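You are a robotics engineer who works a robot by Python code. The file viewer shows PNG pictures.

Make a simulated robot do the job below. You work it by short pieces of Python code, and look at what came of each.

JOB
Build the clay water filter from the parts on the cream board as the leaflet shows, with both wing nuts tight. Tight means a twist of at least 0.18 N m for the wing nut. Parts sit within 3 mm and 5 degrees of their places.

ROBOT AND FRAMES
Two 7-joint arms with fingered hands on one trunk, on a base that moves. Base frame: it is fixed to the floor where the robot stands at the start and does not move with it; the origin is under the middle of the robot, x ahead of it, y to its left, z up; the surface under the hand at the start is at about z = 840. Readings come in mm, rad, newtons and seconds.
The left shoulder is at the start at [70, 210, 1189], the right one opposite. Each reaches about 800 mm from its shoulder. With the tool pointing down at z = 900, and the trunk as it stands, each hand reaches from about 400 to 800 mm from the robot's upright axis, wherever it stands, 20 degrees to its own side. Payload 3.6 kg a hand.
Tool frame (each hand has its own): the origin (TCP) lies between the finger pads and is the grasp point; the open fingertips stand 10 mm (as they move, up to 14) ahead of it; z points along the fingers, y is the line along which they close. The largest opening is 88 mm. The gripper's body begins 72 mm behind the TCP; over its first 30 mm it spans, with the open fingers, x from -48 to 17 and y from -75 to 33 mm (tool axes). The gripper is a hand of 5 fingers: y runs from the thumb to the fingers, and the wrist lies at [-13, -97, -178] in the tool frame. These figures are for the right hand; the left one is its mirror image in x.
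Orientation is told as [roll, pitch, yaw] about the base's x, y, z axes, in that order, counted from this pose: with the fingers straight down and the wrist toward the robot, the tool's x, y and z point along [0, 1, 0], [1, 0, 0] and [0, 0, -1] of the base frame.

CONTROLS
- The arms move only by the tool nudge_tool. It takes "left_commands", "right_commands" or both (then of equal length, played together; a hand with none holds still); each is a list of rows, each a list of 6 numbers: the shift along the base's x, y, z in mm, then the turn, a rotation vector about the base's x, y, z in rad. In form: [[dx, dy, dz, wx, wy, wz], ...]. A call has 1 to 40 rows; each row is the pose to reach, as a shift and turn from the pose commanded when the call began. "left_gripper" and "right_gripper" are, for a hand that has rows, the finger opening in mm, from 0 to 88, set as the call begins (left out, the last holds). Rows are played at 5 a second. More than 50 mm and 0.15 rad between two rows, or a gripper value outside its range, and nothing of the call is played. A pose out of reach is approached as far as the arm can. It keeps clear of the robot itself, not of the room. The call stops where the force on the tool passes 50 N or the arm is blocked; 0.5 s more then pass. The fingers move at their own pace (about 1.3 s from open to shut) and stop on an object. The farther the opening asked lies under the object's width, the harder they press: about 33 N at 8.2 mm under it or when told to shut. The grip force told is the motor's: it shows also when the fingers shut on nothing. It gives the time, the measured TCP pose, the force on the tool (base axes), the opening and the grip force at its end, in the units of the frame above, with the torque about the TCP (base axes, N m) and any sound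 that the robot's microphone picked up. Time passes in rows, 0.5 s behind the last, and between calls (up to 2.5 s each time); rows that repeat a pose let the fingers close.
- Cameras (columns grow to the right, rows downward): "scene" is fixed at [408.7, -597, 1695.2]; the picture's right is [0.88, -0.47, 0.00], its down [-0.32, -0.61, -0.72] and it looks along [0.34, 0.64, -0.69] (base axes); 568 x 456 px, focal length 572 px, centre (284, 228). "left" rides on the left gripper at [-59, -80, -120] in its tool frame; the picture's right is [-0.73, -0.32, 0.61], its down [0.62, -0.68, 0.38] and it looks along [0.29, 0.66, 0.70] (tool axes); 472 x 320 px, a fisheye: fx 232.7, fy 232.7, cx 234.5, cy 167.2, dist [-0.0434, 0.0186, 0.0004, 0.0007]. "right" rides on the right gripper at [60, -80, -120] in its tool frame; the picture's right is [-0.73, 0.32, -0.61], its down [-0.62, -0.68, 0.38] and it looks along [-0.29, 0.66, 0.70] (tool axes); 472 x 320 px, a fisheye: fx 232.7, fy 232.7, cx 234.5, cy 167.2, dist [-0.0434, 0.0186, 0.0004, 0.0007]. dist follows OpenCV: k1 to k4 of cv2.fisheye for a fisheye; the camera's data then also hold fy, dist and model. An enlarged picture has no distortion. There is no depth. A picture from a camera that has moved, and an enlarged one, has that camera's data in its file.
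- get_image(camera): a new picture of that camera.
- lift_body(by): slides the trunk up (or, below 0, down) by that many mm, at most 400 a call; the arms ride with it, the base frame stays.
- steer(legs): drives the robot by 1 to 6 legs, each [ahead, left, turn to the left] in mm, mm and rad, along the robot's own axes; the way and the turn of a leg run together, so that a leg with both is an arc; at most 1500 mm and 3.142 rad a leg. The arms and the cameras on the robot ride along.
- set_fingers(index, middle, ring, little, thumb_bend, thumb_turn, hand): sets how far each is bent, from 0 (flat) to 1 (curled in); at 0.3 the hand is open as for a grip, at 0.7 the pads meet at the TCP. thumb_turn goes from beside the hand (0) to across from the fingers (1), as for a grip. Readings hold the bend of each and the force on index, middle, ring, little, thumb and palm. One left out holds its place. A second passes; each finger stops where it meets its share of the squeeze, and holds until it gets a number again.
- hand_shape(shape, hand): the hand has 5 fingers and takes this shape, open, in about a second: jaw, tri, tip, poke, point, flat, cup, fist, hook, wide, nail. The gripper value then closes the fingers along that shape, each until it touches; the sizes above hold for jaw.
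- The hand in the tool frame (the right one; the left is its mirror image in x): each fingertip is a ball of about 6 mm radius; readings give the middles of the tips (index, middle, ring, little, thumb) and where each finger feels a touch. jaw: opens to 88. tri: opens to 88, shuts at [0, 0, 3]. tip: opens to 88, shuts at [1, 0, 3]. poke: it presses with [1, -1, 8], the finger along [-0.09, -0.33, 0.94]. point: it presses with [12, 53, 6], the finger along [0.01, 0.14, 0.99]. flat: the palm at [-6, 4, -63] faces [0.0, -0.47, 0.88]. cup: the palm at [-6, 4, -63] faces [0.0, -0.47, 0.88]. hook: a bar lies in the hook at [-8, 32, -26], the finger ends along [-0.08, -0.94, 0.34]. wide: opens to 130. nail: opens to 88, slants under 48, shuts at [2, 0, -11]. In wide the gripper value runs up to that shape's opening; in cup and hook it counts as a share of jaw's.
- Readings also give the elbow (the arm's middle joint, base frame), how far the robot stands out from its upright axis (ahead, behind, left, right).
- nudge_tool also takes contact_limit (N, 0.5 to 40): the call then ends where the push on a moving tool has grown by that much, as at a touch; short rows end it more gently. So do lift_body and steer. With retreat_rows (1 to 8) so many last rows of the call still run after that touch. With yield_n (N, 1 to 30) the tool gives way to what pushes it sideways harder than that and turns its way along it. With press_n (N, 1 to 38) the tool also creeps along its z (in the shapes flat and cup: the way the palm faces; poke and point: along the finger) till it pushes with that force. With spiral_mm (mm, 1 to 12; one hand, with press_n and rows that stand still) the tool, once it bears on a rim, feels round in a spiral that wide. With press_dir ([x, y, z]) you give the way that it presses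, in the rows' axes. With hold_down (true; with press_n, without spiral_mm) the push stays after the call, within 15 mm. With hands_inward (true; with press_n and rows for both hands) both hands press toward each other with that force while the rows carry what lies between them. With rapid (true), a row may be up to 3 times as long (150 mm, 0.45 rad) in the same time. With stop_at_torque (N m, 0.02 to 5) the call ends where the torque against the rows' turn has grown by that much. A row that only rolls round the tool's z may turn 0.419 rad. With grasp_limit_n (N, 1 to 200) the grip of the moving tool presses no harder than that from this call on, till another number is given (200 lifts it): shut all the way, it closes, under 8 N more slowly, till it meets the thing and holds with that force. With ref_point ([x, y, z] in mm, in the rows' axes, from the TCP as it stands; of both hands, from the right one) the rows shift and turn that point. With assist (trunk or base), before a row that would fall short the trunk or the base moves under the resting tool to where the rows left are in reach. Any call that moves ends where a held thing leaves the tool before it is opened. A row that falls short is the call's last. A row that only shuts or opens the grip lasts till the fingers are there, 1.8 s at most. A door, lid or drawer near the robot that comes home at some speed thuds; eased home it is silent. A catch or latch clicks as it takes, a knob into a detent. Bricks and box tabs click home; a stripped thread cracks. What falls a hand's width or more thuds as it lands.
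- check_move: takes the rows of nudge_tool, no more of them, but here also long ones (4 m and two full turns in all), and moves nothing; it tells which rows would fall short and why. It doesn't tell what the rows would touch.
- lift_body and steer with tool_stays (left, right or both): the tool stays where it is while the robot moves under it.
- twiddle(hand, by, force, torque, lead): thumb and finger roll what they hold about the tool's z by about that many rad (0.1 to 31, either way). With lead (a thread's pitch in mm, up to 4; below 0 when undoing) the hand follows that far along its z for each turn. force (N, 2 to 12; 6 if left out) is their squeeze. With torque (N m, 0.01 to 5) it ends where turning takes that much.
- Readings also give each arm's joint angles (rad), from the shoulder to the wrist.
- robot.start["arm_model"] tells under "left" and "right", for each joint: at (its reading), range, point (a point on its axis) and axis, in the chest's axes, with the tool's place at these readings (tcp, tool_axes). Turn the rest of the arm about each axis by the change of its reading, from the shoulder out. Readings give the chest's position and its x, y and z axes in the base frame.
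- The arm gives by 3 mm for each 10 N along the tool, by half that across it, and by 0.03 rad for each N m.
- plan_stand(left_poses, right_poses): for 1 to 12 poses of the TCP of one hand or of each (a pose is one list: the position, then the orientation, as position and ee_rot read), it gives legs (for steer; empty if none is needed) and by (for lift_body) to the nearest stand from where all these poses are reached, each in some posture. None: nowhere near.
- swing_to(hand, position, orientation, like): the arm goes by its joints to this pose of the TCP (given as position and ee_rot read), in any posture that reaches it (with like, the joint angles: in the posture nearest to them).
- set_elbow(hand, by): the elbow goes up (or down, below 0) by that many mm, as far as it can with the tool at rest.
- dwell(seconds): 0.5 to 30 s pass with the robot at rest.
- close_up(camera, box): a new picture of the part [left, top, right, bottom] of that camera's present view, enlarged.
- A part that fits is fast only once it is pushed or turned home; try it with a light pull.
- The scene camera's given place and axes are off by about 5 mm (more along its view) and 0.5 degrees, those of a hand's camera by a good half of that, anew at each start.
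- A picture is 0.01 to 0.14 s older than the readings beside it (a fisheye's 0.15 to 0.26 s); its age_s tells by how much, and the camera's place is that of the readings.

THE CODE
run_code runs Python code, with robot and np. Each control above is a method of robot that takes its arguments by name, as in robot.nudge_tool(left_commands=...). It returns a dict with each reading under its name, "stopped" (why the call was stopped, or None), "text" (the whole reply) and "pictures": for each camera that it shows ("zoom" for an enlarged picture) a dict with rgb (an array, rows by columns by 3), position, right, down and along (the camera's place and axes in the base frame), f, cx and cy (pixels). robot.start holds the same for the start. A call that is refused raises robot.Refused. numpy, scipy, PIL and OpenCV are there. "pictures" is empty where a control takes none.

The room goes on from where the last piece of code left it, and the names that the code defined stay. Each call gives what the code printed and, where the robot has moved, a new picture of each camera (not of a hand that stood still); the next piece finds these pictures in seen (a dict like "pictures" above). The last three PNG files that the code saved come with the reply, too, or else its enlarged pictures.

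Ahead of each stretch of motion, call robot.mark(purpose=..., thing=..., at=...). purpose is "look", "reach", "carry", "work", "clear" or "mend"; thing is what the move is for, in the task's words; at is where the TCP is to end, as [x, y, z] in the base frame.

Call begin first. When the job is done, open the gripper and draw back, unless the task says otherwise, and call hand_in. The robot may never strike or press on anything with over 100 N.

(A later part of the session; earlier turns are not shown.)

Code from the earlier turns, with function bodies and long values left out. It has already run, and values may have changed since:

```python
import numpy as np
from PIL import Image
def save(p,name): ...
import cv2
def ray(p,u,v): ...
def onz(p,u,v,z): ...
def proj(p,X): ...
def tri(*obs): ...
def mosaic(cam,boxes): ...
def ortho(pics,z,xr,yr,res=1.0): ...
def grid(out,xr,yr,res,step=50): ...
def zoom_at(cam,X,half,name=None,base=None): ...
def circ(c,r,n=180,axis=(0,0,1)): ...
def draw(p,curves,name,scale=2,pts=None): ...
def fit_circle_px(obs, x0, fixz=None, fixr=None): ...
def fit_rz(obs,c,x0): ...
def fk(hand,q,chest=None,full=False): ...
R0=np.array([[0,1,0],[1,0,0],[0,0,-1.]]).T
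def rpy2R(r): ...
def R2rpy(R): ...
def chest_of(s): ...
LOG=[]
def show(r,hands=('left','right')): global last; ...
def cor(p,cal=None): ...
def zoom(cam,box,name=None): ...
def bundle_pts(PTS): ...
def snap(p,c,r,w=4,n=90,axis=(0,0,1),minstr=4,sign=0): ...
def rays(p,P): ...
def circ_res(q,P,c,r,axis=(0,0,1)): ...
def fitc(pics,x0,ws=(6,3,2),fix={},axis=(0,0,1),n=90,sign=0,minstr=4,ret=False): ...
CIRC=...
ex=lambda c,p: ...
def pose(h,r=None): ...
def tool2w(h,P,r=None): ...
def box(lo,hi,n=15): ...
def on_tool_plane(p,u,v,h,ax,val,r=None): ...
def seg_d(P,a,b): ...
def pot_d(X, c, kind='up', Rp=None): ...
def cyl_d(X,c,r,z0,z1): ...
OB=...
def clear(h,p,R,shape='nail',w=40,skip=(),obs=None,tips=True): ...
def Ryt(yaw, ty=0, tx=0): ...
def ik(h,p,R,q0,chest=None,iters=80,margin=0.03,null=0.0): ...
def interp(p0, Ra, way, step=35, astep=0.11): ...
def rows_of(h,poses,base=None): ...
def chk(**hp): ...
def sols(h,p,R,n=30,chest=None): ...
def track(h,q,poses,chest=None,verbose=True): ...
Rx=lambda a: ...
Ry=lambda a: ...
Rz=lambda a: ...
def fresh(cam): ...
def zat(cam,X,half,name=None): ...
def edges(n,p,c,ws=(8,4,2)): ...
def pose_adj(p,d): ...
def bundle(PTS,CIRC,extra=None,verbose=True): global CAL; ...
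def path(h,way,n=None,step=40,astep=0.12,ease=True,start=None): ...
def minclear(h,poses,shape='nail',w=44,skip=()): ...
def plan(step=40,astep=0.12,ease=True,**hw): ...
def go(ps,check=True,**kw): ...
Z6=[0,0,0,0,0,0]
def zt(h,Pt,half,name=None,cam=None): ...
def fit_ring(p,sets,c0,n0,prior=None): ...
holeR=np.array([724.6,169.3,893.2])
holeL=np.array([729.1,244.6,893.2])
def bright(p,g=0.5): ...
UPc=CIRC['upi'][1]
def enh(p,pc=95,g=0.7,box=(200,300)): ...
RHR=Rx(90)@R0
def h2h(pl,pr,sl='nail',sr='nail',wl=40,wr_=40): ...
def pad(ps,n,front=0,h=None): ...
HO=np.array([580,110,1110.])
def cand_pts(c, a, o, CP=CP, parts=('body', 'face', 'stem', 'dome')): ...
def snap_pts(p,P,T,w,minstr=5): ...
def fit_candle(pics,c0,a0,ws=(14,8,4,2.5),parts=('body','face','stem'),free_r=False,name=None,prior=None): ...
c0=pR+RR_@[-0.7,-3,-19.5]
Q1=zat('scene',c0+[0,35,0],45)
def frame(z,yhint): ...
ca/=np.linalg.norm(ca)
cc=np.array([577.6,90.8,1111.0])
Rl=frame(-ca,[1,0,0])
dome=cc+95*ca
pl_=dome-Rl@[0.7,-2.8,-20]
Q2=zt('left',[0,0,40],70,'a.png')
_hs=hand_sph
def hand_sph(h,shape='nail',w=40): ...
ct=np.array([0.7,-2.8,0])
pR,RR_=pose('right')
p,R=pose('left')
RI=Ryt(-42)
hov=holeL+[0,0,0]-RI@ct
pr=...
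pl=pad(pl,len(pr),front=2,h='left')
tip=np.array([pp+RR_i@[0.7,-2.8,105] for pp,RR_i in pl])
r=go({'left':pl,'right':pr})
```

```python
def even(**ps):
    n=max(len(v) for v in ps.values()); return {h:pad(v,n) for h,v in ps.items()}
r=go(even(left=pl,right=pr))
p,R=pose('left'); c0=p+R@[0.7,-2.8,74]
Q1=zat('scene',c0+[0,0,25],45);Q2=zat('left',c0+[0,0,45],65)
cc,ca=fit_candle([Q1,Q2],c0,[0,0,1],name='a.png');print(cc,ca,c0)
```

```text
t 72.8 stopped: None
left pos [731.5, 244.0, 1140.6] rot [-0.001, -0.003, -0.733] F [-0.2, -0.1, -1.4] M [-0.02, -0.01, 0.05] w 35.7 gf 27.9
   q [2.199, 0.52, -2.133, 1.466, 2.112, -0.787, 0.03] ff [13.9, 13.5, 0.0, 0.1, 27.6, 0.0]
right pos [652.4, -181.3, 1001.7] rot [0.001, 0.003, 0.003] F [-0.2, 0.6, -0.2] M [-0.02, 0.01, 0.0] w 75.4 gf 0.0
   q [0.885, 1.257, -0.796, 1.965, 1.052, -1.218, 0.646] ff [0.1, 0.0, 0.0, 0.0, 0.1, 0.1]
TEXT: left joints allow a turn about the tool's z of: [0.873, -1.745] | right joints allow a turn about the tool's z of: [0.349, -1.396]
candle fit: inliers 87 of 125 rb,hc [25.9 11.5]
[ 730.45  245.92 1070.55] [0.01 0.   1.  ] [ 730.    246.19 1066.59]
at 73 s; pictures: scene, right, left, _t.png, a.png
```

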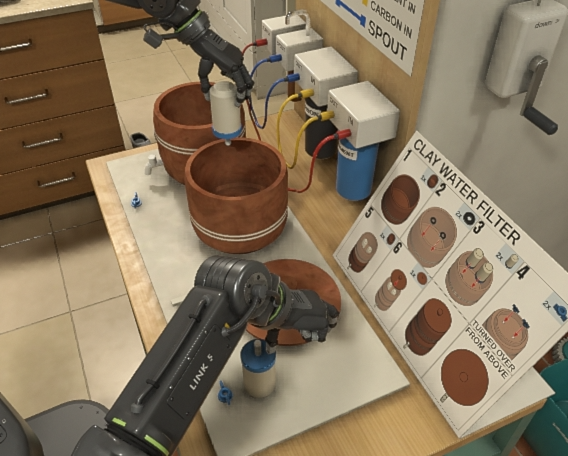

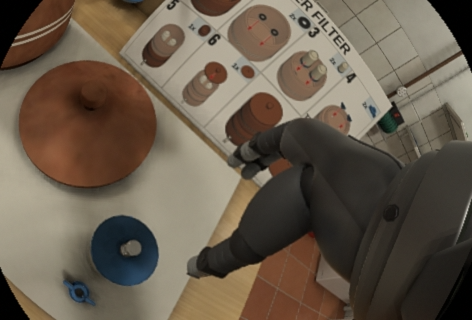

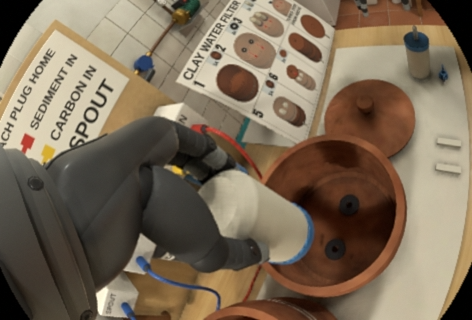

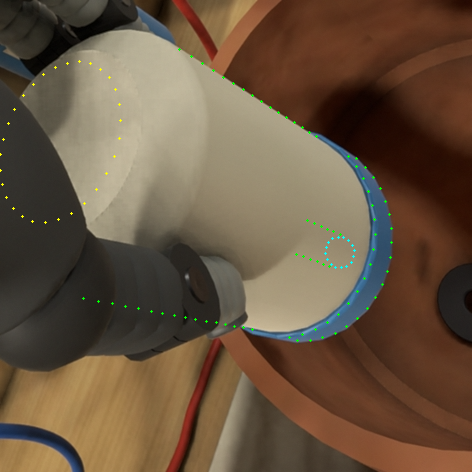

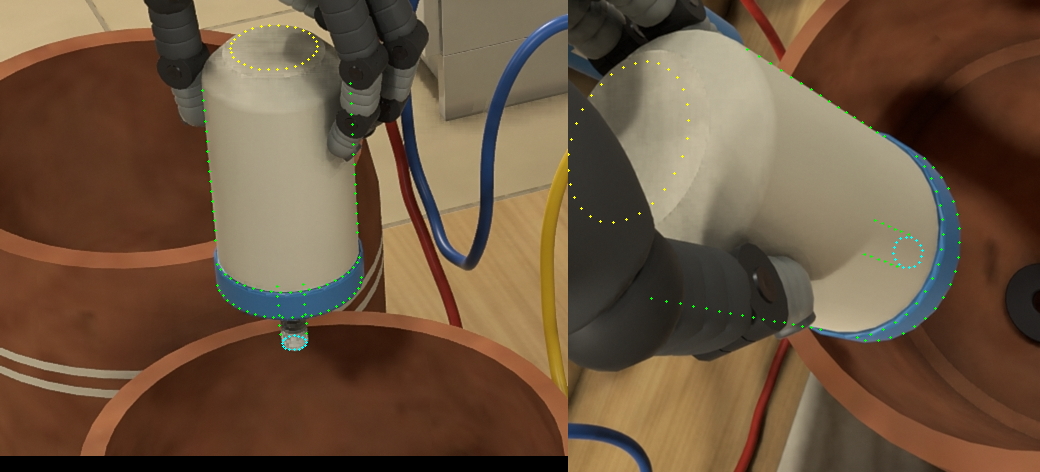

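```python
np.set_printoptions(precision=3)
print(cc,ca); print('left only',fit_candle([Q2],c0,[0,0,1],parts=('body','face')))
print('scene only',fit_candle([Q1],cc,[0,0,1],ws=(6,4,2.5)))
W1=zat('left',[727,207,895],42,'a.png')
for hh in (holeL,holeR):
    print(hh,fitc([W1],[*hh[:2],895.3,17.2],fix={2:895.3,3:17.2},ws=(10,4,2),n=60,minstr=2))
W2=zat('left',[727,207,1012],90)
print(fitc([W2],UPc,fix={2:UPc[2],3:UPc[3]},ws=(8,4,2)),UPc)
print(last['left_fingertips'], R.T@(cc-p))
np.set_printoptions(precision=2)
```

```text
[ 730.45   245.919 1070.55 ] [0.012 0.002 1.   ]
candle fit: inliers 50 of 56 rb,hc [25.9 11.5]
left only (array([ 729.802,  246.305, 1069.124]), array([ 0.118, -0.038,  0.992]))
candle fit: inliers 62 of 79 rb,hc [25.9   11.501]
scene only (array([ 728.993,  241.584, 1071.638]), array([0.033, 0.064, 0.997]))
[729.1 244.6 893.2] (array([727.722, 243.902, 895.3  ,  17.2  ]), [(37, 0.08)])
[724.6 169.3 893.2] (array([724.158, 169.264, 895.3  ,  17.2  ]), [(55, 0.32)])
(array([ 727.665,  206.998, 1012.738,   86.531]), [(79, 0.21)]) [ 727.243  206.975 1012.738   86.531]
[[-7.2, 24.9, 2.9], [9.3, 26.2, 3.2], [21.8, -2.7, -54.8], [31.1, -5.0, -59.5], [0.1, -31.3, 2.3]] [ 0.794 -2.275 70.043]
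at 73 s; pictures: a.png
```

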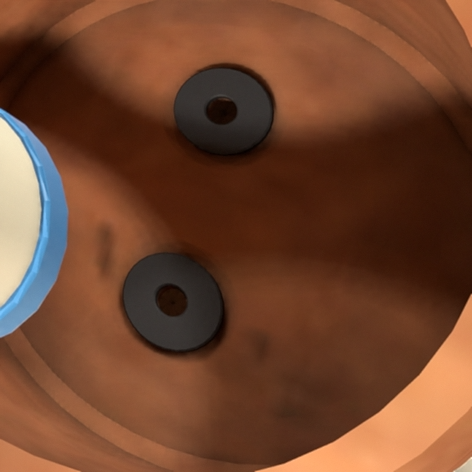

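```python
ctL=R.T@(cc-p); caL=R.T@ca; tipL=ctL-30*caL
robot.mark(purpose='carry',thing='filter candle',at=[729,242,968])
r=go({'left':path('left',[(p+[-2,-1.6,-84],R)],step=28)})
p,R=pose('left')
W1=zat('left',[728,244,895],40)
f=fitc([W1],[*holeL[:2],895.3,17.2],fix={2:895.3,3:17.2},ws=(10,4,2),n=60,minstr=2)
print(f,'tip',p+R@tipL)
Q1=zat('scene',p+R@ctL+[0,0,55],45);Q2=zat('left',p+R@ctL+[0,0,45],65)
print(fit_candle([Q1,Q2],p+R@ctL,R@caL,ws=(6,4,2.5),name='b.png'),p+R@ctL)
draw(cor(enh(W1,99,0.6,(100,400))),[circ(f[0][:3],17.2),circ([*f[0][:2],896.2],6),circ([*(p+R@tipL)[:2],896.2],5,30)],'a.png')
```

```text
t 74.5 stopped: None
left pos [728.3, 241.9, 1056.4] rot [-0.001, -0.003, -0.733] F [-0.2, -0.2, -2.1] M [0.0, 0.01, 0.01] w 34.9 gf 27.6
   q [2.087, 0.532, -2.197, 1.559, 1.953, -0.616, 0.133] ff [14.1, 15.4, 0.0, 0.0, 28.6, 0.1]
TEXT: left joints allow a turn about the tool's z of: [1.047, -1.92]
(array([729.43, 243.07, 895.3 ,  17.2 ]), [(23, 0.15)]) tip [726.89 243.77 956.35]
candle fit: inliers 105 of 129 rb,hc [25.9 11.5]
(array([728.05, 244.22, 986.65]), array([0.01, 0.  , 1.  ])) [727.25 243.82 986.35]
at 75 s; pictures: scene, left, _t.png, b.png, a.png
```

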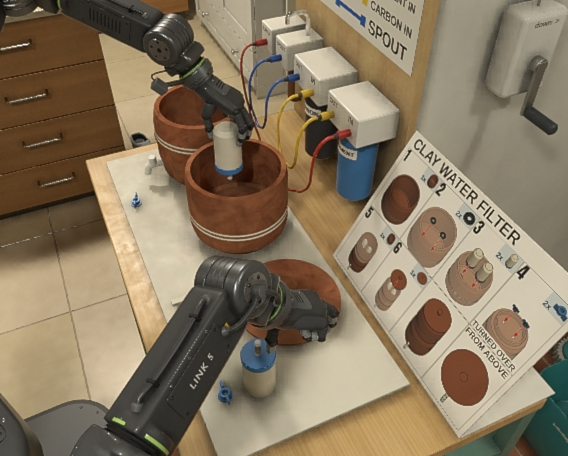

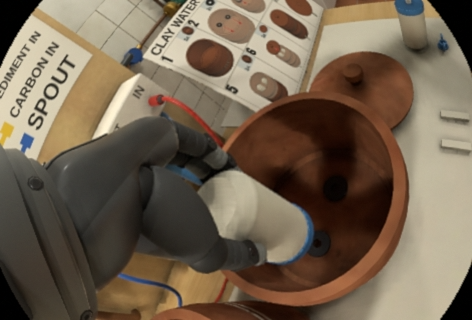

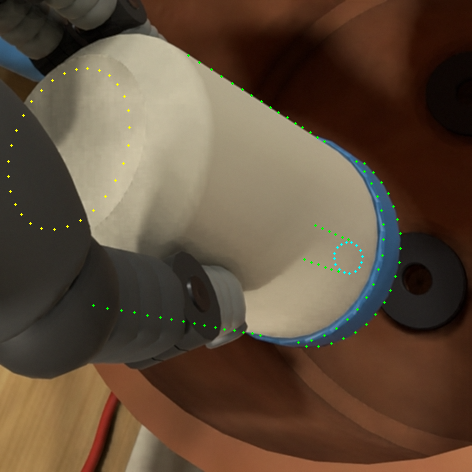

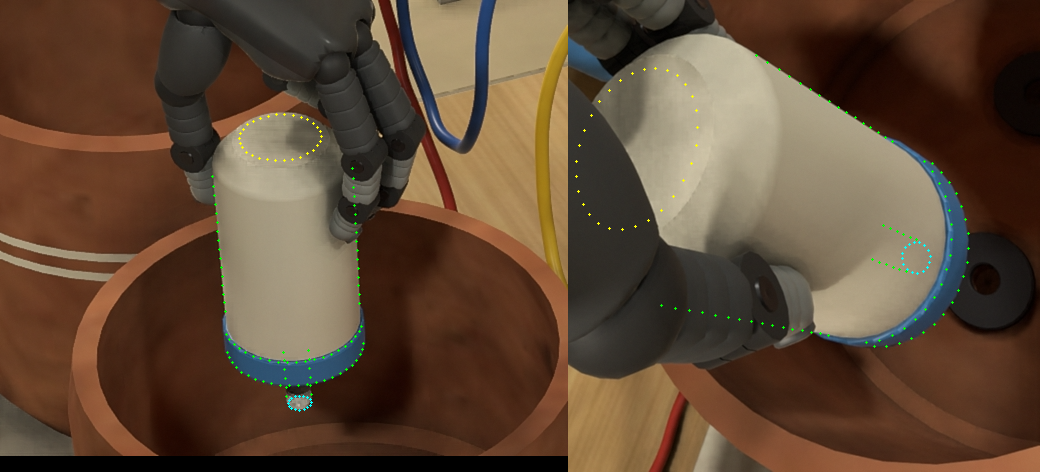

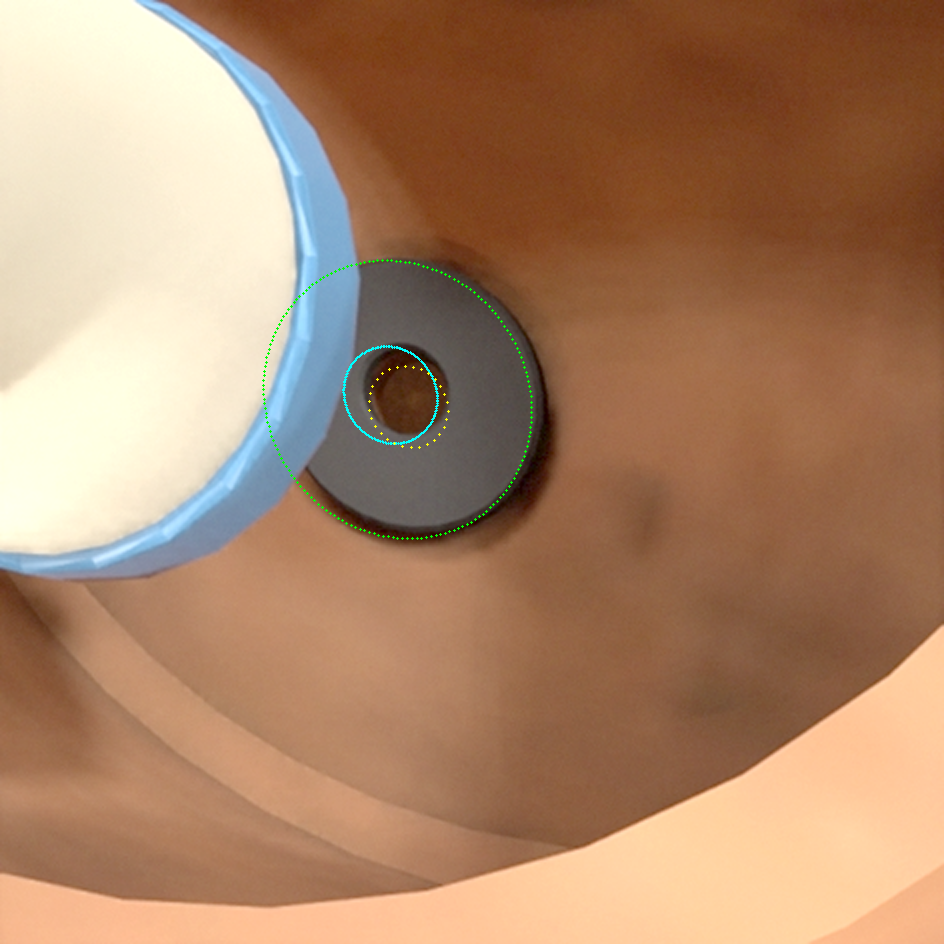

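```python
b=onz(cor(W1),203,194.5,896.2); tip=np.array([727.4,244.0,956.5]); print(b,tip)
d=b-tip; d[2]=0; print(d)
robot.mark(purpose='work',thing='filter candle',at=[729,241,966])
rows=[[d[0],d[1],z,0,0,0] for z in (-15,-30,-42,-52,-56,-58,-60,-62,-64,-66,-68,-70,-72)]
r=robot.nudge_tool(left_commands=rows,contact_limit=2.5); show(r,['left'])
p,R=pose('left'); print('tip',p+R@tipL)
```

```text
[727.5  241.82 896.2 ] [727.4 244.  956.5]
[ 0.1  -2.18  0.  ]
t 78.4 stopped: stopped in row 11 (left hand): the force on the tool changed by as much as was asked; the commanded pose now lies on the row's line, as far along as the tool got
left pos [728.7, 240.0, 993.7] rot [-0.001, -0.001, -0.733] F [-0.5, 0.2, -0.5] M [-0.01, 0.02, 0.03] w 35.0 gf 28.1
   q [1.951, 0.529, -2.194, 1.562, 1.78, -0.532, 0.229] ff [14.8, 14.2, 0.0, 0.0, 27.7, 0.0]
TEXT: left joints allow a turn about the tool's z of: [1.222, -2.094] | stopped in row 11 (left hand): the force on the tool changed by as much as was asked; the commanded pose now lies on the row's line, as far along as the tool got
tip [727.14 242.01 893.66]
at 78 s; pictures: scene, left
```

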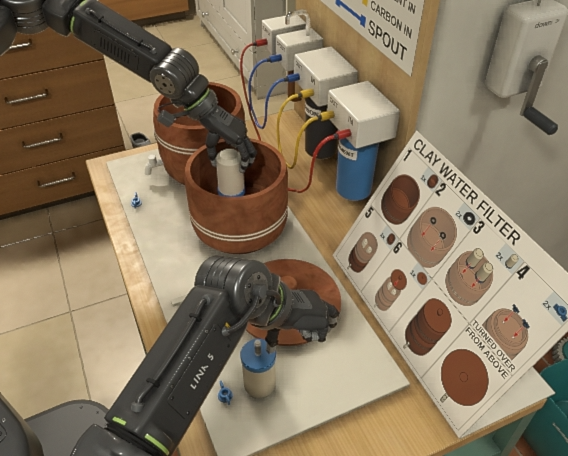

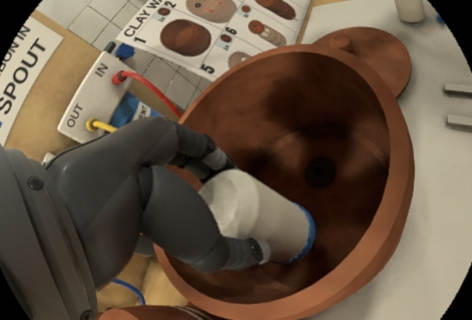

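```python
W1=zat('left',[724,169,895],25)
f=fitc([W1],[*holeR[:2],895.3,17.2],fix={2:895.3,3:17.2},ws=(16,8,4,2),n=60,minstr=2);print(f)
draw(cor(enh(W1,99,0.6,(100,400))),[circ(f[0][:3],17.2),circ([*f[0][:2],896.2],6)],'a.png',scale=1)
full=fresh('left'); print(fitc([full],UPc,fix={2:UPc[2],3:UPc[3]},ws=(4,2),n=180),fitc([full],UPc,fix={3:UPc[3]},ws=(4,2),n=180))
Q1=zat('scene',p+R@ctL+[0,0,75],45);Q2=zat('left',p+R@ctL+[0,0,45],65)
print(fit_candle([Q1,Q2],p+R@ctL,R@caL,ws=(6,4,2.5),name='b.png'),p+R@ctL)
```

```text
(array([725.11, 168.96, 895.3 ,  17.2 ]), [(45, 0.06)])
(array([ 727.54,  205.7 , 1012.74,   86.53]), [(149, 0.29)]) (array([ 727.54,  205.93, 1013.36,   86.53]), [(147, 0.05)])
candle fit: inliers 81 of 111 rb,hc [25.9 11.5]
(array([726.49, 241.74, 925.3 ]), array([ 0.03, -0.01,  1.  ])) [727.55 242.01 923.65]
at 78 s; pictures: a.png, _t.png, b.png
```

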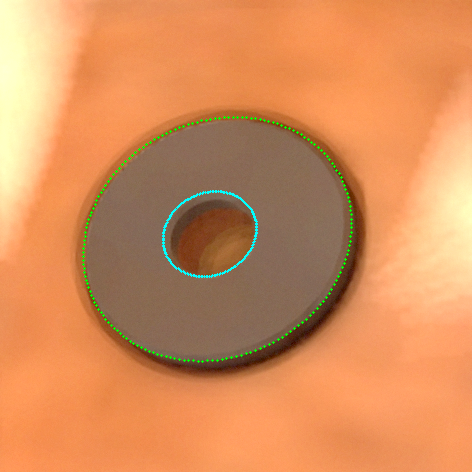

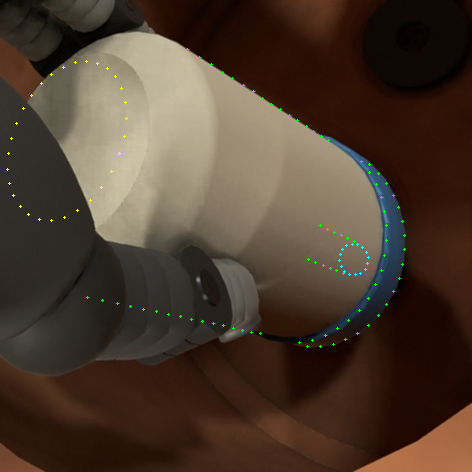

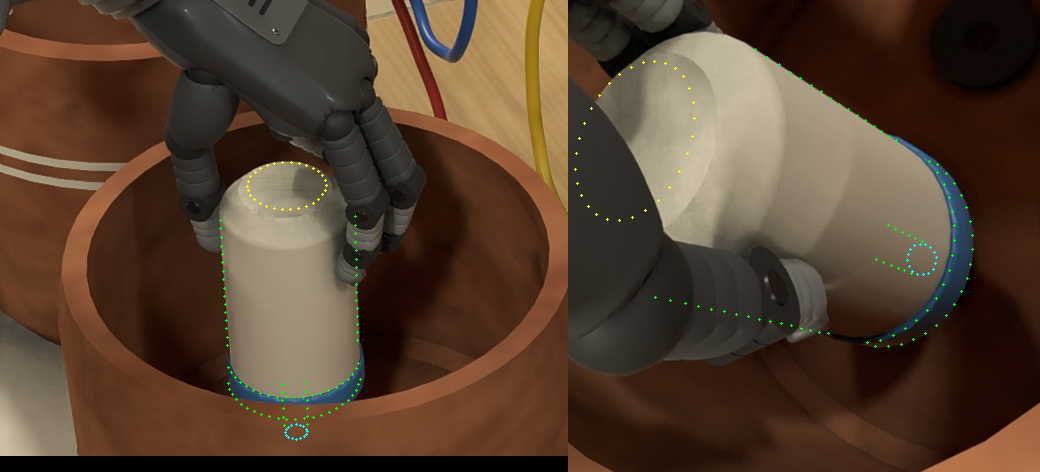

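```python
rows=[[0,0,1.8,0,0,0],[1.2,0.8,1.8,0,0,0],[2.3,1.5,1.8,0,0,0]]+[[2.3,1.5,z,0,0,0] for z in (1,-0.5,-2,-4,-6,-8,-10,-12,-14)]
r=robot.nudge_tool(left_commands=rows,contact_limit=3); show(r,['left'])
p,R=pose('left'); print('tip',p+R@tipL)
```

```text
t 81.2 stopped: None
left pos [731.4, 240.5, 981.8] rot [-0.001, -0.003, -0.733] F [-1.0, 0.0, -1.0] M [0.01, 0.03, 0.04] w 35.0 gf 28.4
   q [1.922, 0.525, -2.196, 1.548, 1.759, -0.513, 0.23] ff [14.6, 14.0, 0.0, 0.0, 27.8, 0.0]
TEXT: left joints allow a turn about the tool's z of: [1.222, 0.0]
tip [729.99 242.37 881.75]
at 81 s; pictures: scene, left
```

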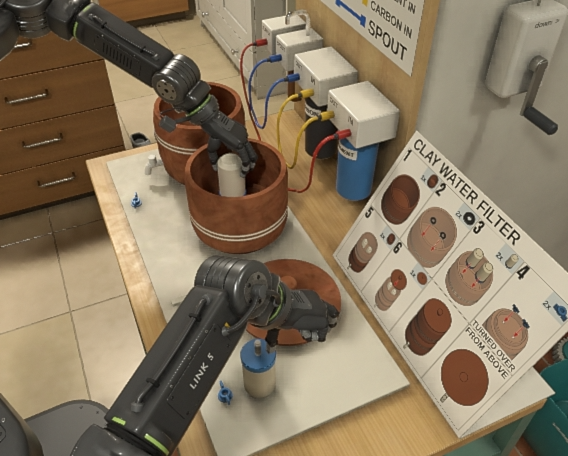

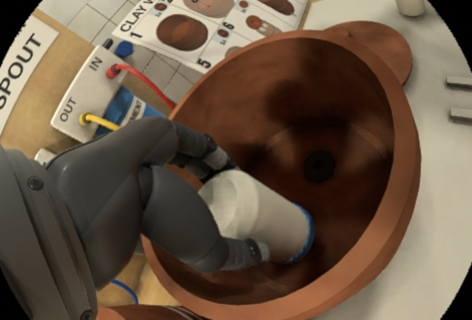

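```python
r=robot.nudge_tool(left_commands=[[0,0,z,0,0,0] for z in (-4,-8,-11,-13,-15,-17,-19,-21)],contact_limit=5); show(r,['left'])
p,R=pose('left'); print('tip',p+R@tipL)
r=robot.nudge_tool(left_commands=[Z6]*5,press_n=15); show(r,['left'])
p,R=pose('left'); print('tip',p+R@tipL,r['left_fingertips'])
```

```text
t 83.1 stopped: stopped in row 7 (left hand): the force on the tool changed by as much as was asked; the commanded pose now lies on the row's line, as far along as the tool got
left pos [732.3, 240.4, 968.7] rot [-0.001, -0.003, -0.733] F [-0.8, -0.3, -0.4] M [0.03, 0.03, 0.0] w 35.0 gf 28.0
   q [1.874, 0.536, -2.166, 1.543, 1.702, -0.515, 0.251] ff [14.4, 14.4, 0.1, 0.1, 28.4, 0.0]
TEXT: left joints allow a turn about the tool's z of: [1.222, 0.0] | stopped in row 7 (left hand): the force on the tool changed by as much as was asked; the commanded pose now lies on the row's line, as far along as the tool got
tip [730.89 242.27 868.65]
t 84.2 stopped: None
left pos [731.4, 241.5, 966.4] rot [-0.001, -0.007, -0.736] F [-1.8, 0.8, 12.4] M [0.02, 0.09, 0.02] w 35.4 gf 27.6
   q [1.864, 0.532, -2.164, 1.534, 1.7, -0.511, 0.248] ff [14.1, 14.6, 0.1, 0.0, 29.9, 0.1]
TEXT: left joints allow a turn about the tool's z of: [1.222, 0.0]
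tip [730.29 243.11 866.34] [[-7.2, 24.9, 2.9], [8.0, 26.1, 2.9], [21.8, -2.7, -54.8], [31.1, -5.0, -59.5], [-0.1, -31.3, 1.9]]
at 84 s; pictures: scene, left
```

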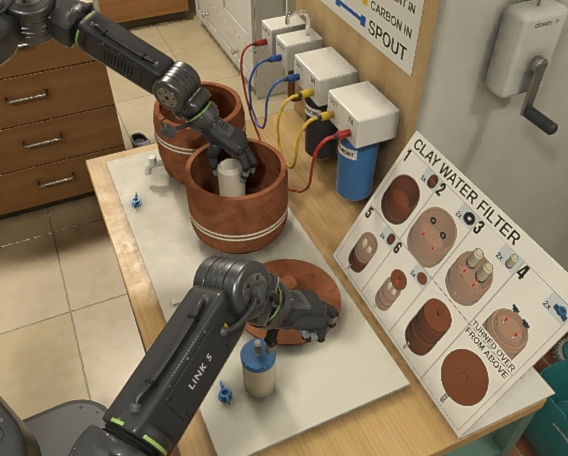

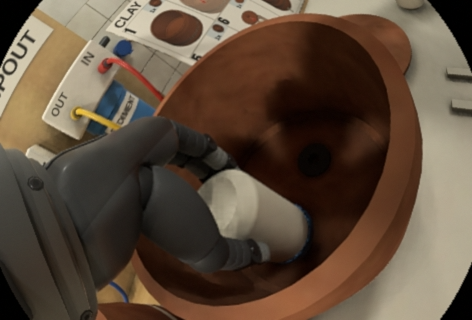

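```python
r=robot.nudge_tool(left_commands=[[0,0,z,0,0,0] for z in (2,4,5.5,7,7,7,7)]); show(r,['left'])
p,R=pose('left'); print('tip',p+R@tipL,r['left_fingertips'])
```

```text
t 85.7 stopped: None
left pos [731.3, 242.0, 968.1] rot [-0.001, -0.004, -0.734] F [-0.1, 0.4, 1.8] M [0.02, 0.04, -0.03] w 35.4 gf 27.9
   q [1.869, 0.536, -2.161, 1.539, 1.7, -0.518, 0.25] ff [14.4, 14.7, 0.1, 0.0, 29.1, 0.1]
TEXT: left joints allow a turn about the tool's z of: [1.222, 0.0]
tip [729.96 243.81 868.05] [[-7.2, 24.9, 2.9], [8.0, 26.1, 2.9], [21.8, -2.7, -54.8], [31.1, -5.0, -59.5], [-2.0, -31.7, 1.7]]
at 86 s; pictures: scene
```

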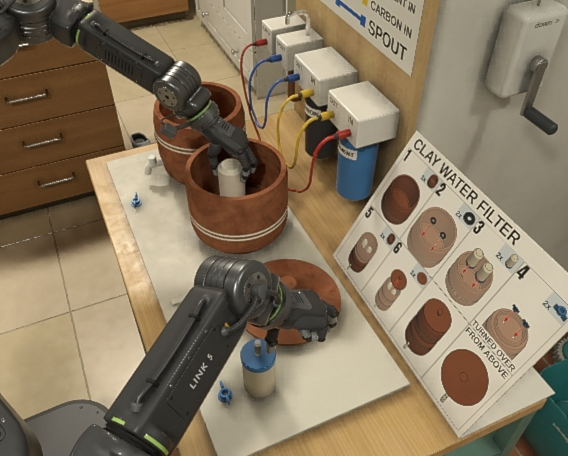

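```python
r=robot.nudge_tool(left_commands=[[0,0,z,0,0,0] for z in (2,4,5,5,5,5)]); show(r,['left'])
p,R=pose('left'); print('tip',p+R@tipL,r['left_fingertips']); print(r['text'])
```

```text
t 87.0 stopped: None
left pos [731.5, 241.8, 971.5] rot [-0.001, -0.004, -0.734] F [-0.3, -0.2, -1.7] M [-0.02, 0.0, 0.0] w 35.3 gf 27.9
   q [1.876, 0.541, -2.157, 1.548, 1.7, -0.525, 0.253] ff [14.7, 14.9, 0.0, 0.0, 29.0, 0.0]
TEXT: left joints allow a turn about the tool's z of: [1.222, 0.0]
tip [730.16 243.61 871.45] [[-7.2, 24.9, 2.9], [7.5, 25.7, 2.8], [21.8, -2.7, -54.8], [31.1, -5.0, -59.5], [0.5, -30.9, 2.5]]
time: 87.0
left_position: [731.5, 241.8, 971.5]
left_ee_rot: [-0.001, -0.004, -0.734]
left_contact_force: [-0.3, -0.2, -1.7]
left_mean force: [-0.31, -0.16, -1.45]
left_moment: [-0.02, 0.0, 0.0]
left_gripper_width: 35.3
left_grasp_force: 27.9
left_shape: tri
left_bend: [0.53, 0.52, 1.0, 1.0, 0.55, 1.0]
left_finger forces: [14.7, 14.9, 0.0, 0.0, 29.0, 0.0]
left_fingertips: [[-7.2, 24.9, 2.9], [7.5, 25.7, 2.8], [21.8, -2.7, -54.8], [31.1, -5.0, -59.5], [0.5, -30.9, 2.5]]
left_touch: [[-6.0, 22.9, 4.0], [7.0, 23.0, 2.9], -, -, [1.0, -28.7, 1.9]]
left_joint angles: [1.876, 0.541, -2.157, 1.548, 1.7, -0.525, 0.253]
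left_elbow: [467.5, 508.4, 1258.5]
right_position: [651.3, -181.0, 1002.8]
right_ee_rot: [0.001, 0.003, 0.003]
right_contact_force: [0.4, 0.1, 0.7]
right_mean force: [-0.34, -0.07, -0.16]
right_moment: [0.03, -0.02, -0.03]
right_gripper_width: 75.4
right_grasp_force: 0.1
right_shape: tri
right_bend: [0.36, 0.36, 0.95, 0.96, 0.36, 0.98]
right_finger forces: [0.0, 0.0, 0.0, 0.1, 0.0, 0.0]
right_fingertips: [[6.5, 43.4, 3.5], [-8.6, 42.5, 3.8], [-21.3, -5.7, -45.8], [-29.8, -6.7, -51.5], [0.0, -44.2, 2.0]]
right_joint angles: [0.934, 1.271, -0.852, 1.967, 1.065, -1.206, 0.654]
right_elbow: [299.0, -336.4, 1140.9]
left joints allow a turn about the tool's z of: [1.222, 0.0]
trunk travel left (down, up): [-726.0, 214.0]
robot x, y, heading: [129.3, 158.6, -0.004]
stands out: [652.0, 267.0, 425.0, 570.0]
chest position: [134.1, 159.0, 1189.1]
chest axes: [[1.0, -0.003, -0.0031], [0.003, 1.0, 0.0008], [0.0031, -0.0008, 1.0]]
at 87 s; pictures: scene, left
```

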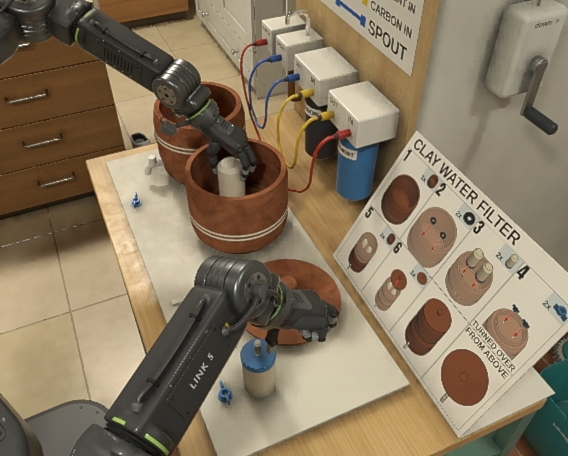

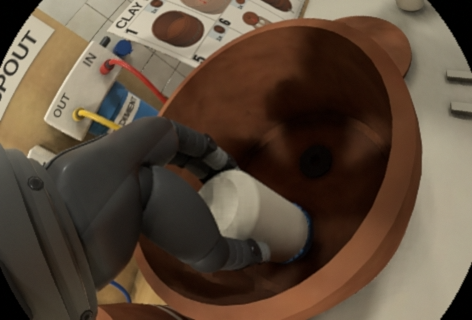

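```python
robot.mark(purpose='work',thing='filter candle',at=[731,242,968])
r=robot.nudge_tool(left_commands=[[0,0,-3,0,0,0],[0,0,-5,0,0,0]]); show(r,['left'])
robot.mark(purpose='clear',thing='filter candle',at=[731,242,968])
r=robot.nudge_tool(left_commands=[Z6],left_gripper=62); show(r,['left']); print(r['left_fingertips'])
G4=zat('right',[651,-184,940],55)
c=CIRC['capR'][1];print(c,fitc([G4],c,fix={2:c[2],3:c[3]},ws=(10,4,2)))
Q2=zt('left',[0,0,30],70,'a.png')
```

```text
t 88.0 stopped: None
left pos [732.2, 241.4, 968.5] rot [-0.001, -0.004, -0.734] F [-0.1, -0.2, 1.4] M [0.0, 0.01, 0.03] w 35.0 gf 28.5
   q [1.868, 0.539, -2.159, 1.543, 1.695, -0.52, 0.253] ff [14.9, 14.6, 0.1, 0.0, 28.6, 0.0]
TEXT: left joints allow a turn about the tool's z of: [1.222, 0.0]
t 89.7 stopped: None
left pos [731.6, 241.0, 967.5] rot [-0.001, -0.004, -0.734] F [-0.3, -0.4, 0.1] M [0.01, 0.02, -0.01] w 62.3 gf 0.1
   q [1.868, 0.539, -2.159, 1.545, 1.691, -0.518, 0.257] ff [0.1, 0.0, 0.0, 0.0, 0.0, 0.0]
TEXT: left joints allow a turn about the tool's z of: [1.222, 0.0]
[[-7.3, 36.8, 3.8], [7.8, 37.3, 2.9], [20.7, -6.4, -47.0], [31.0, -7.4, -53.3], [-0.3, -37.6, 2.5]]
[ 651.47 -183.93  948.35   27.08] (array([ 651.23, -183.35,  948.35,   27.08]), [(13, 0.14)])
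at 90 s; pictures: scene, left, a.png
```

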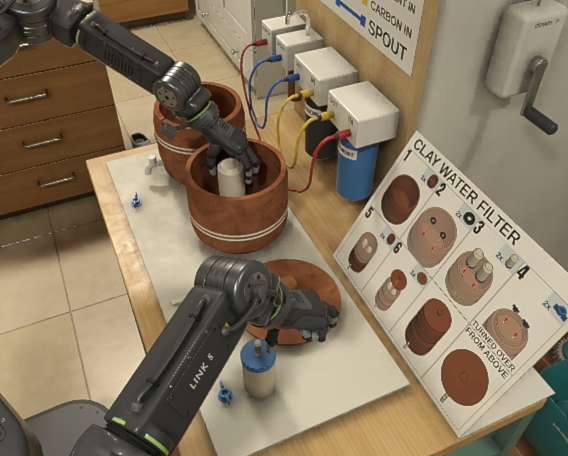

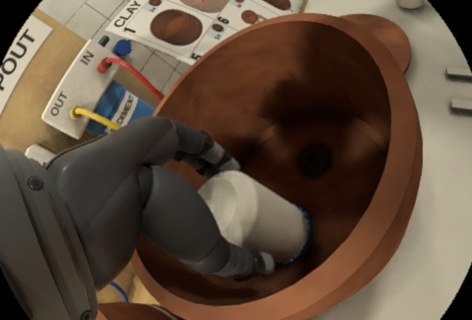

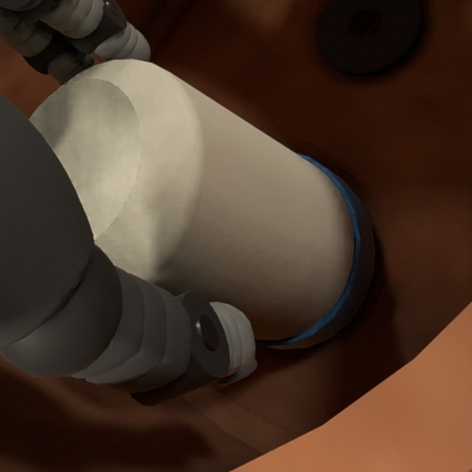

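```python
p,R=pose('left'); pR,RR_=pose('right')
pl=path('left',[(p+[0,0,45],R),(p+[-5,0,100],R),([650,260,1105],Rx(-45)@Ryt(-15)),(HO+[0,110,-4],Rx(-95)@R0)],step=36)
pr=path('right',[([653.2,-183.0,930],Ryt(0))],n=8)
print([minclear('left',[q],'tri',62)[0] for q in pl])
robot.mark(purpose='reach',thing='filter candle',at=[653,-183,930])
r=go(even(left=pl,right=pr))
r=robot.nudge_tool(right_commands=[Z6],left_commands=[Z6],right_gripper=0,left_gripper=74,grasp_limit_n=24); show(r); print(r['right_fingertips'])
```

```text
[7.2, 16.9, 39.0, 53.1, 58.2, 62.1, 65.6, 69.2, 73.2, 77.4, 81.3, 83.7, 79.6, 74.5, 69.5, 64.8, 60.8, 57.8, 56.5, 56.2]
t 94.5 stopped: None
left pos [579.2, 221.1, 1106.1] rot [-1.654, -0.001, -0.004] F [-0.9, -0.3, -0.4] M [-0.01, -0.01, 0.0] w 62.3 gf 0.1
   q [0.431, 1.009, -0.684, 2.276, 0.773, -0.129, 1.909] ff [0.0, 0.0, 0.0, 0.1, 0.1, 0.0]
right pos [654.2, -182.1, 930.5] rot [0.001, 0.003, 0.003] F [-0.1, 0.5, 0.5] M [0.0, 0.02, -0.01] w 75.4 gf 0.1
   q [0.796, 1.243, -0.913, 1.915, 0.929, -1.038, 0.698] ff [0.1, 0.2, 0.0, 0.0, 0.2, 0.0]
TEXT: left joints allow a turn about the tool's z of: [2.094, -2.618] | right joints allow a turn about the tool's z of: [0.524, -1.571]
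t 98.1 stopped: None
left pos [579.4, 221.0, 1106.2] rot [-1.654, -0.001, -0.004] F [0.2, 0.8, 0.3] M [-0.03, 0.01, 0.02] w 73.9 gf 0.1
   q [0.433, 1.009, -0.686, 2.276, 0.773, -0.129, 1.908] ff [0.1, 0.0, 0.1, 0.0, 0.0, 0.0]
right pos [654.2, -182.1, 930.5] rot [0.001, 0.003, 0.003] F [-0.1, 0.2, -0.1] M [0.01, 0.0, 0.0] w 0.0 gf 23.5
   q [0.796, 1.243, -0.913, 1.915, 0.929, -1.038, 0.698] ff [0.1, 0.0, 0.1, 0.0, 0.1, 0.0]
TEXT: left joints allow a turn about the tool's z of: [2.094, -2.618] | right joints allow a turn about the tool's z of: [0.524, -1.571]
[[6.6, -2.6, 2.2], [-6.7, 1.0, 2.1], [-21.3, -6.0, -47.3], [-30.1, -6.8, -52.6], [-0.5, -4.2, 2.2]]
at 98 s; pictures: scene, right, left
```

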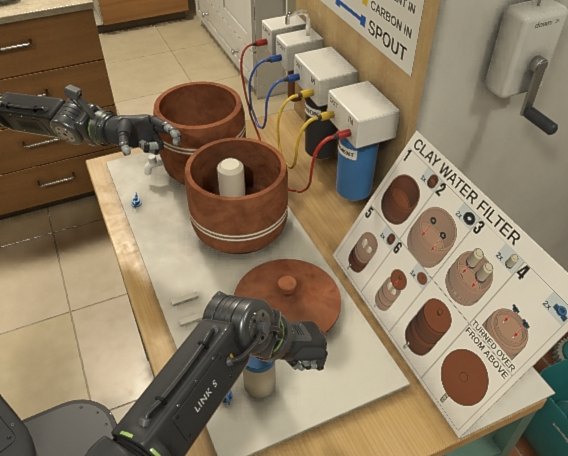

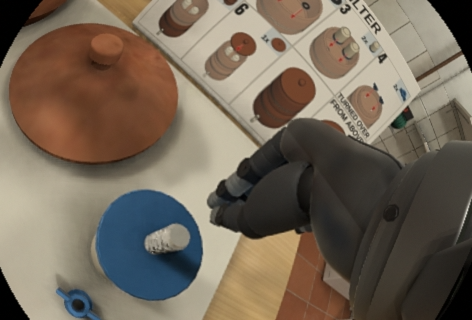

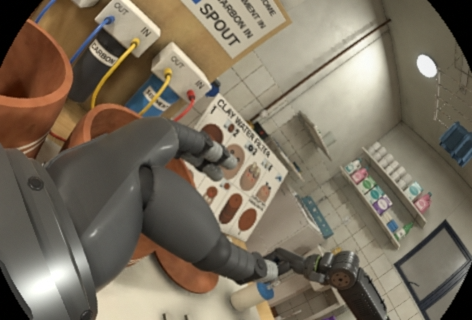

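```python
full=fresh('right')
c=onz(cor(full),147,244,948.3);print(c)
G4=zat('right',c,70,'a.png'); G5=zat('scene',c-[0,0,40],50,'b.png')
f=fitc([G4],[*c,27.1],fix={2:948.3,3:27.1},ws=(20,10,4,2));print(f)
ims=[]
for r_ in LOG:
    if 'scene' in r_.get('pictures',{}) and len(ims)<4:
        ims.append(cv2.resize(np.asarray(r_['pictures']['scene']['rgb']).astype(np.uint8)[280:440,170:370],None,fx=2,fy=2,interpolation=cv2.INTER_CUBIC)); print(r_['time'])
Image.fromarray(np.concatenate(ims,1)).save('c.png')
print([ (r_['time'],l) for r_ in LOG for l in r_['text'].split('\n') if 'sound' in l or 'heard' in l])
```

```text
[ 601.09 -145.66  948.3 ]
(array([ 602.65, -148.33,  948.3 ,   27.1 ]), [(87, 0.23)])
Traceback (most recent call last):
  File "code79", line 10, in <module>
    Image.fromarray(np.concatenate(ims,1)).save('c.png')
                    ~~~~~~~~~~~~~~^^^^^^^
ValueError: need at least one array to concatenate
at 98 s; pictures: a.png, b.png
```

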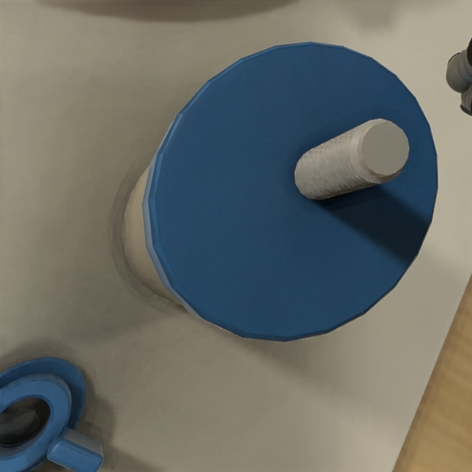

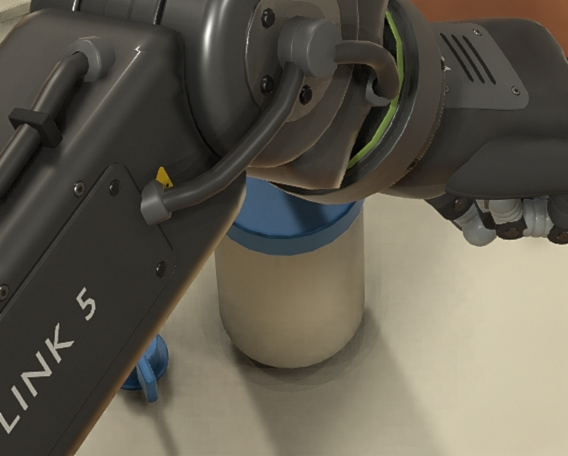

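```python
cR=f[0][:2].copy()
OB['candR']=lambda X:np.minimum(cyl_d(X,cR,27,855,949),cyl_d(X,cR,5,855,979)); OB.pop('candL')
pR,RR_=pose('right'); tg=np.array([cR[0]+1.8,cR[1]+0.8,930])
robot.mark(purpose='mend',thing='filter candle',at=[float(v) for v in tg])
pr=path('right',[(pR+[4,-8,35],Ryt(0)),(pR+[-5,0,72],Ryt(0)),(tg+[4,-3,72],Ryt(0)),(tg+[0,0,42],Ryt(0)),(tg,Ryt(0))],step=22)
print([minclear('right',[q],'tri',74)[0] for q in pr])
r=go({'right':pr},right_gripper=74)
G4=zat('right',[*cR,935],70,'a.png')
print(fitc([G4],[*cR,948.3,27.1],fix={2:948.3,3:27.1},ws=(10,4,2)))
```

```text
[5.0, 10.5, 22.8, 29.1, 23.8, 21.5, 28.6, 28.8, 15.1, 7.2, 7.2, 5.8]
t 101.4 stopped: None
right pos [602.4, -149.9, 929.4] rot [-0.004, -0.006, -0.005] F [0.7, 0.3, -0.2] M [0.03, 0.02, 0.0] w 74.6 gf 0.0
   q [0.712, 1.325, -0.913, 2.157, 0.808, -1.08, 0.913] ff [0.0, 0.0, 0.0, 0.1, 0.0, 0.0]
TEXT: right joints allow a turn about the tool's z of: [0.349, -1.745]
(array([ 600.36, -148.62,  948.3 ,   27.1 ]), [(30, 0.11)])
at 101 s; pictures: scene, right, a.png
```

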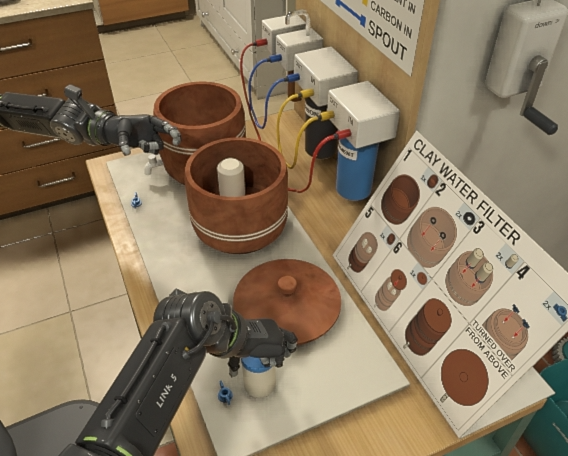

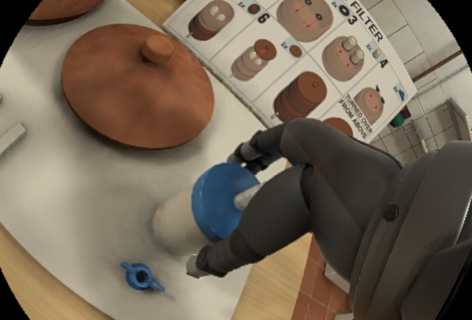

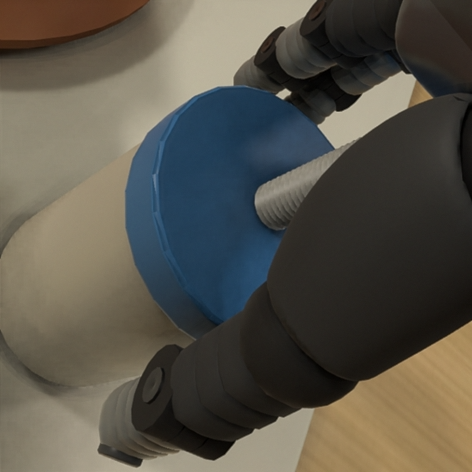

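```python
robot.mark(purpose='reach',thing='filter candle',at=[602,-148,930])
r=robot.nudge_tool(right_commands=[[0,1.7,0,0,0,0]],right_gripper=0,grasp_limit_n=24); show(r,['right']); print(r['right_fingertips'])
if r['right_gripper_width']>30:
    pR,RR_=pose('right')
    robot.mark(purpose='carry',thing='filter candle',at=[580,110,1110])
    pr=path('right',[(pR+[0,0,30],RR_),(pR+[-3,25,100],Rx(20)@R0),(HO+[0,-70,-15],Rx(65)@R0),(HO,RHR)],step=36)
    pl=[pose('left')]*len(pr); print(h2h(pl,pr,'tri','tri',74,50))
    r=go({'right':pr})
    pR,RR_=pose('right'); c0=pR+RR_@[0.5,-2.7,-19.5]
    Q1=zat('scene',c0+[0,35,0],45);Q2=zat('left',c0+[0,55,0],60);Q3=zat('right',c0+[0,30,0],70)
    print('right',fit_candle([Q3],c0,[0,1,-0.08],ws=(14,8,4,2.5),parts=('body','face')))
    cc,ca=fit_candle([Q1,Q2,Q3],c0,[0,1,-0.08],name='a.png',parts=('body','face'));print(cc,ca,c0)
```

```text
t 102.2 stopped: None
right pos [603.5, -146.6, 929.0] rot [-0.006, -0.006, -0.005] F [0.0, 0.8, 0.3] M [-0.01, 0.0, -0.01] w 58.6 gf 0.1
   q [0.714, 1.318, -0.911, 2.161, 0.805, -1.091, 0.918] ff [0.0, 0.0, 0.0, 0.1, 0.1, 0.0]
TEXT: right joints allow a turn about the tool's z of: [0.349, -1.745]
[[7.1, 34.0, 3.8], [-8.1, 32.7, 3.4], [-20.5, -5.0, -46.4], [-31.2, -6.2, -51.8], [-0.6, -36.5, 2.6]]
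[274, 281, 291, 300, 307, 293, 268, 240, 212, 186, 163, 143, 125, 109, 97, 91]
t 106.1 stopped: None
right pos [580.1, 109.7, 1110.4] rot [1.569, -0.003, 0.0] F [0.3, 0.3, -1.3] M [-0.07, 0.01, 0.0] w 38.7 gf 24.1
   q [0.452, 0.951, -0.632, 2.306, 0.871, -0.3, 1.777] ff [11.8, 13.8, 0.0, 0.0, 23.2, 0.0]
TEXT: right joints allow a turn about the tool's z of: [2.793, -2.269]
candle fit: inliers 48 of 53 rb,hc [25.9 11.5]
right (array([ 573.11,   90.3 , 1110.07]), array([ 0.05,  1.  , -0.07]))
candle fit: inliers 108 of 146 rb,hc [25.9 11.5]
[ 577.     92.65 1108.76] [ 0.1   0.99 -0.09] [ 577.4    90.2  1110.93]
at 106 s; pictures: scene, right, _t.png, a.png
```

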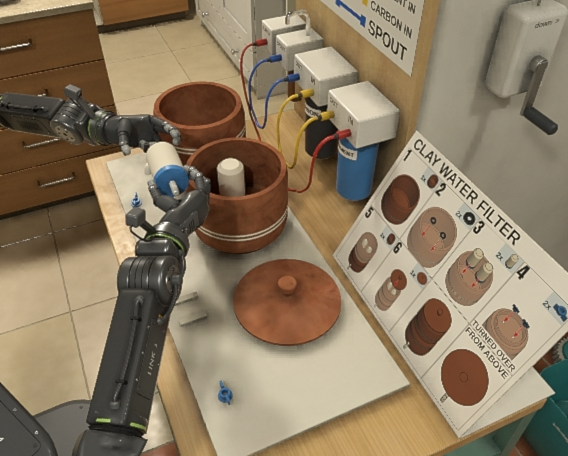

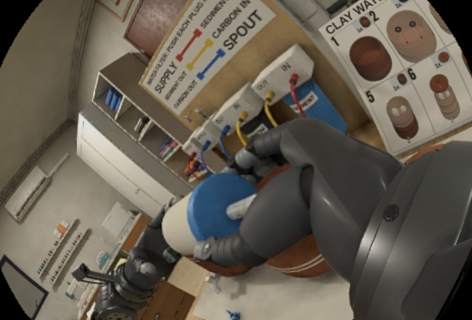

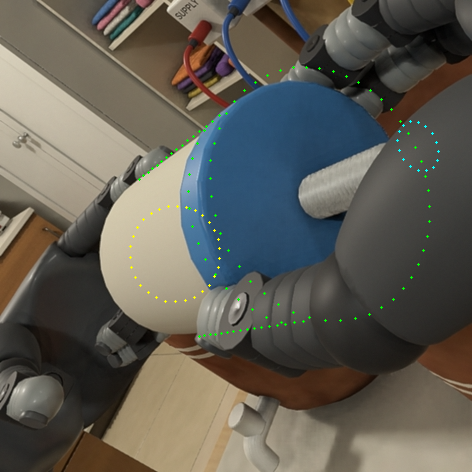

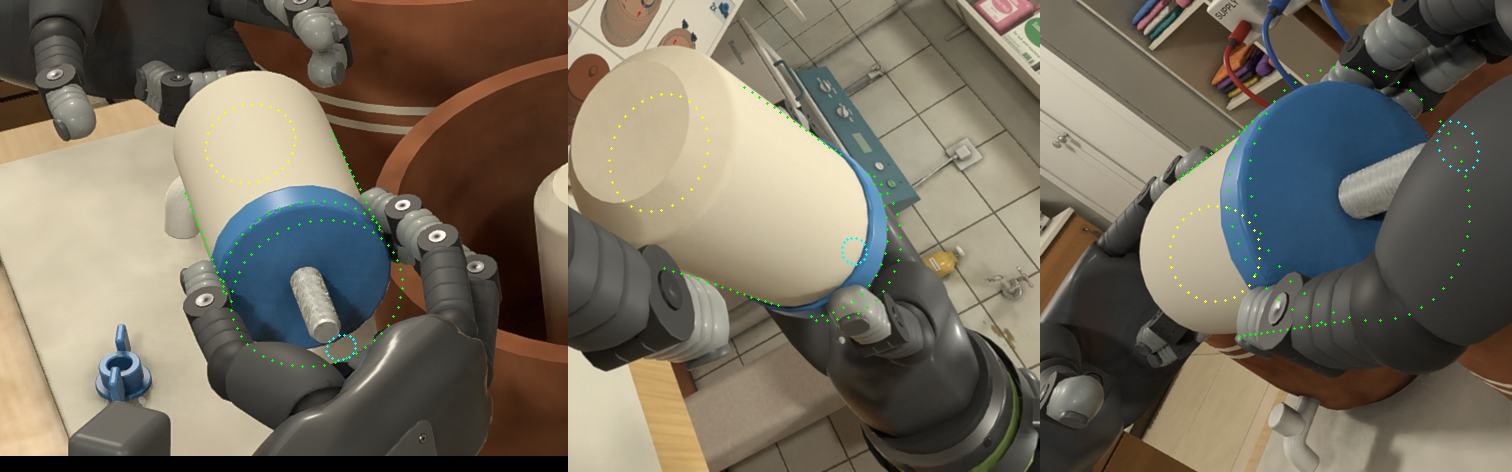

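```python
print(tri((cor(Q1),304,279),(cor(Q3),316,198)),last['right_fingertips'])
cc,ca=fit_candle([Q1,Q2,Q3],np.array([576.5,99,1111]),[0.1,1,-0.08],name='a.png',parts=('body','face'),ws=(10,6,4,2.5));print(cc,ca)
dome=[(88,60),(112,78),(121,115),(112,160),(82,193),(45,203),(15,186),(4,145),(18,100),(50,68)]
print(fit_ring(Q2,[(dome,18.1,0)],cc+95*ca,ca),cc+95*ca)
```

```text
(array([ 576.55,  101.  , 1107.59]), [1.51, 1.51]) [[7.0, 24.9, 3.0], [-7.9, 26.6, 3.4], [-21.0, -3.7, -54.9], [-31.6, -4.2, -59.1], [-0.6, -32.4, 2.1]]
candle fit: inliers 109 of 158 rb,hc [25.9 11.5]
[ 575.88  100.28 1109.93] [ 0.12  0.99 -0.11]
(array([ 588.27,  196.71, 1100.82]), array([-0.81,  0.23,  0.53]), np.float64(0.17715564022717264)) [ 587.71  193.97 1099.63]
at 106 s; pictures: _t.png, a.png
```

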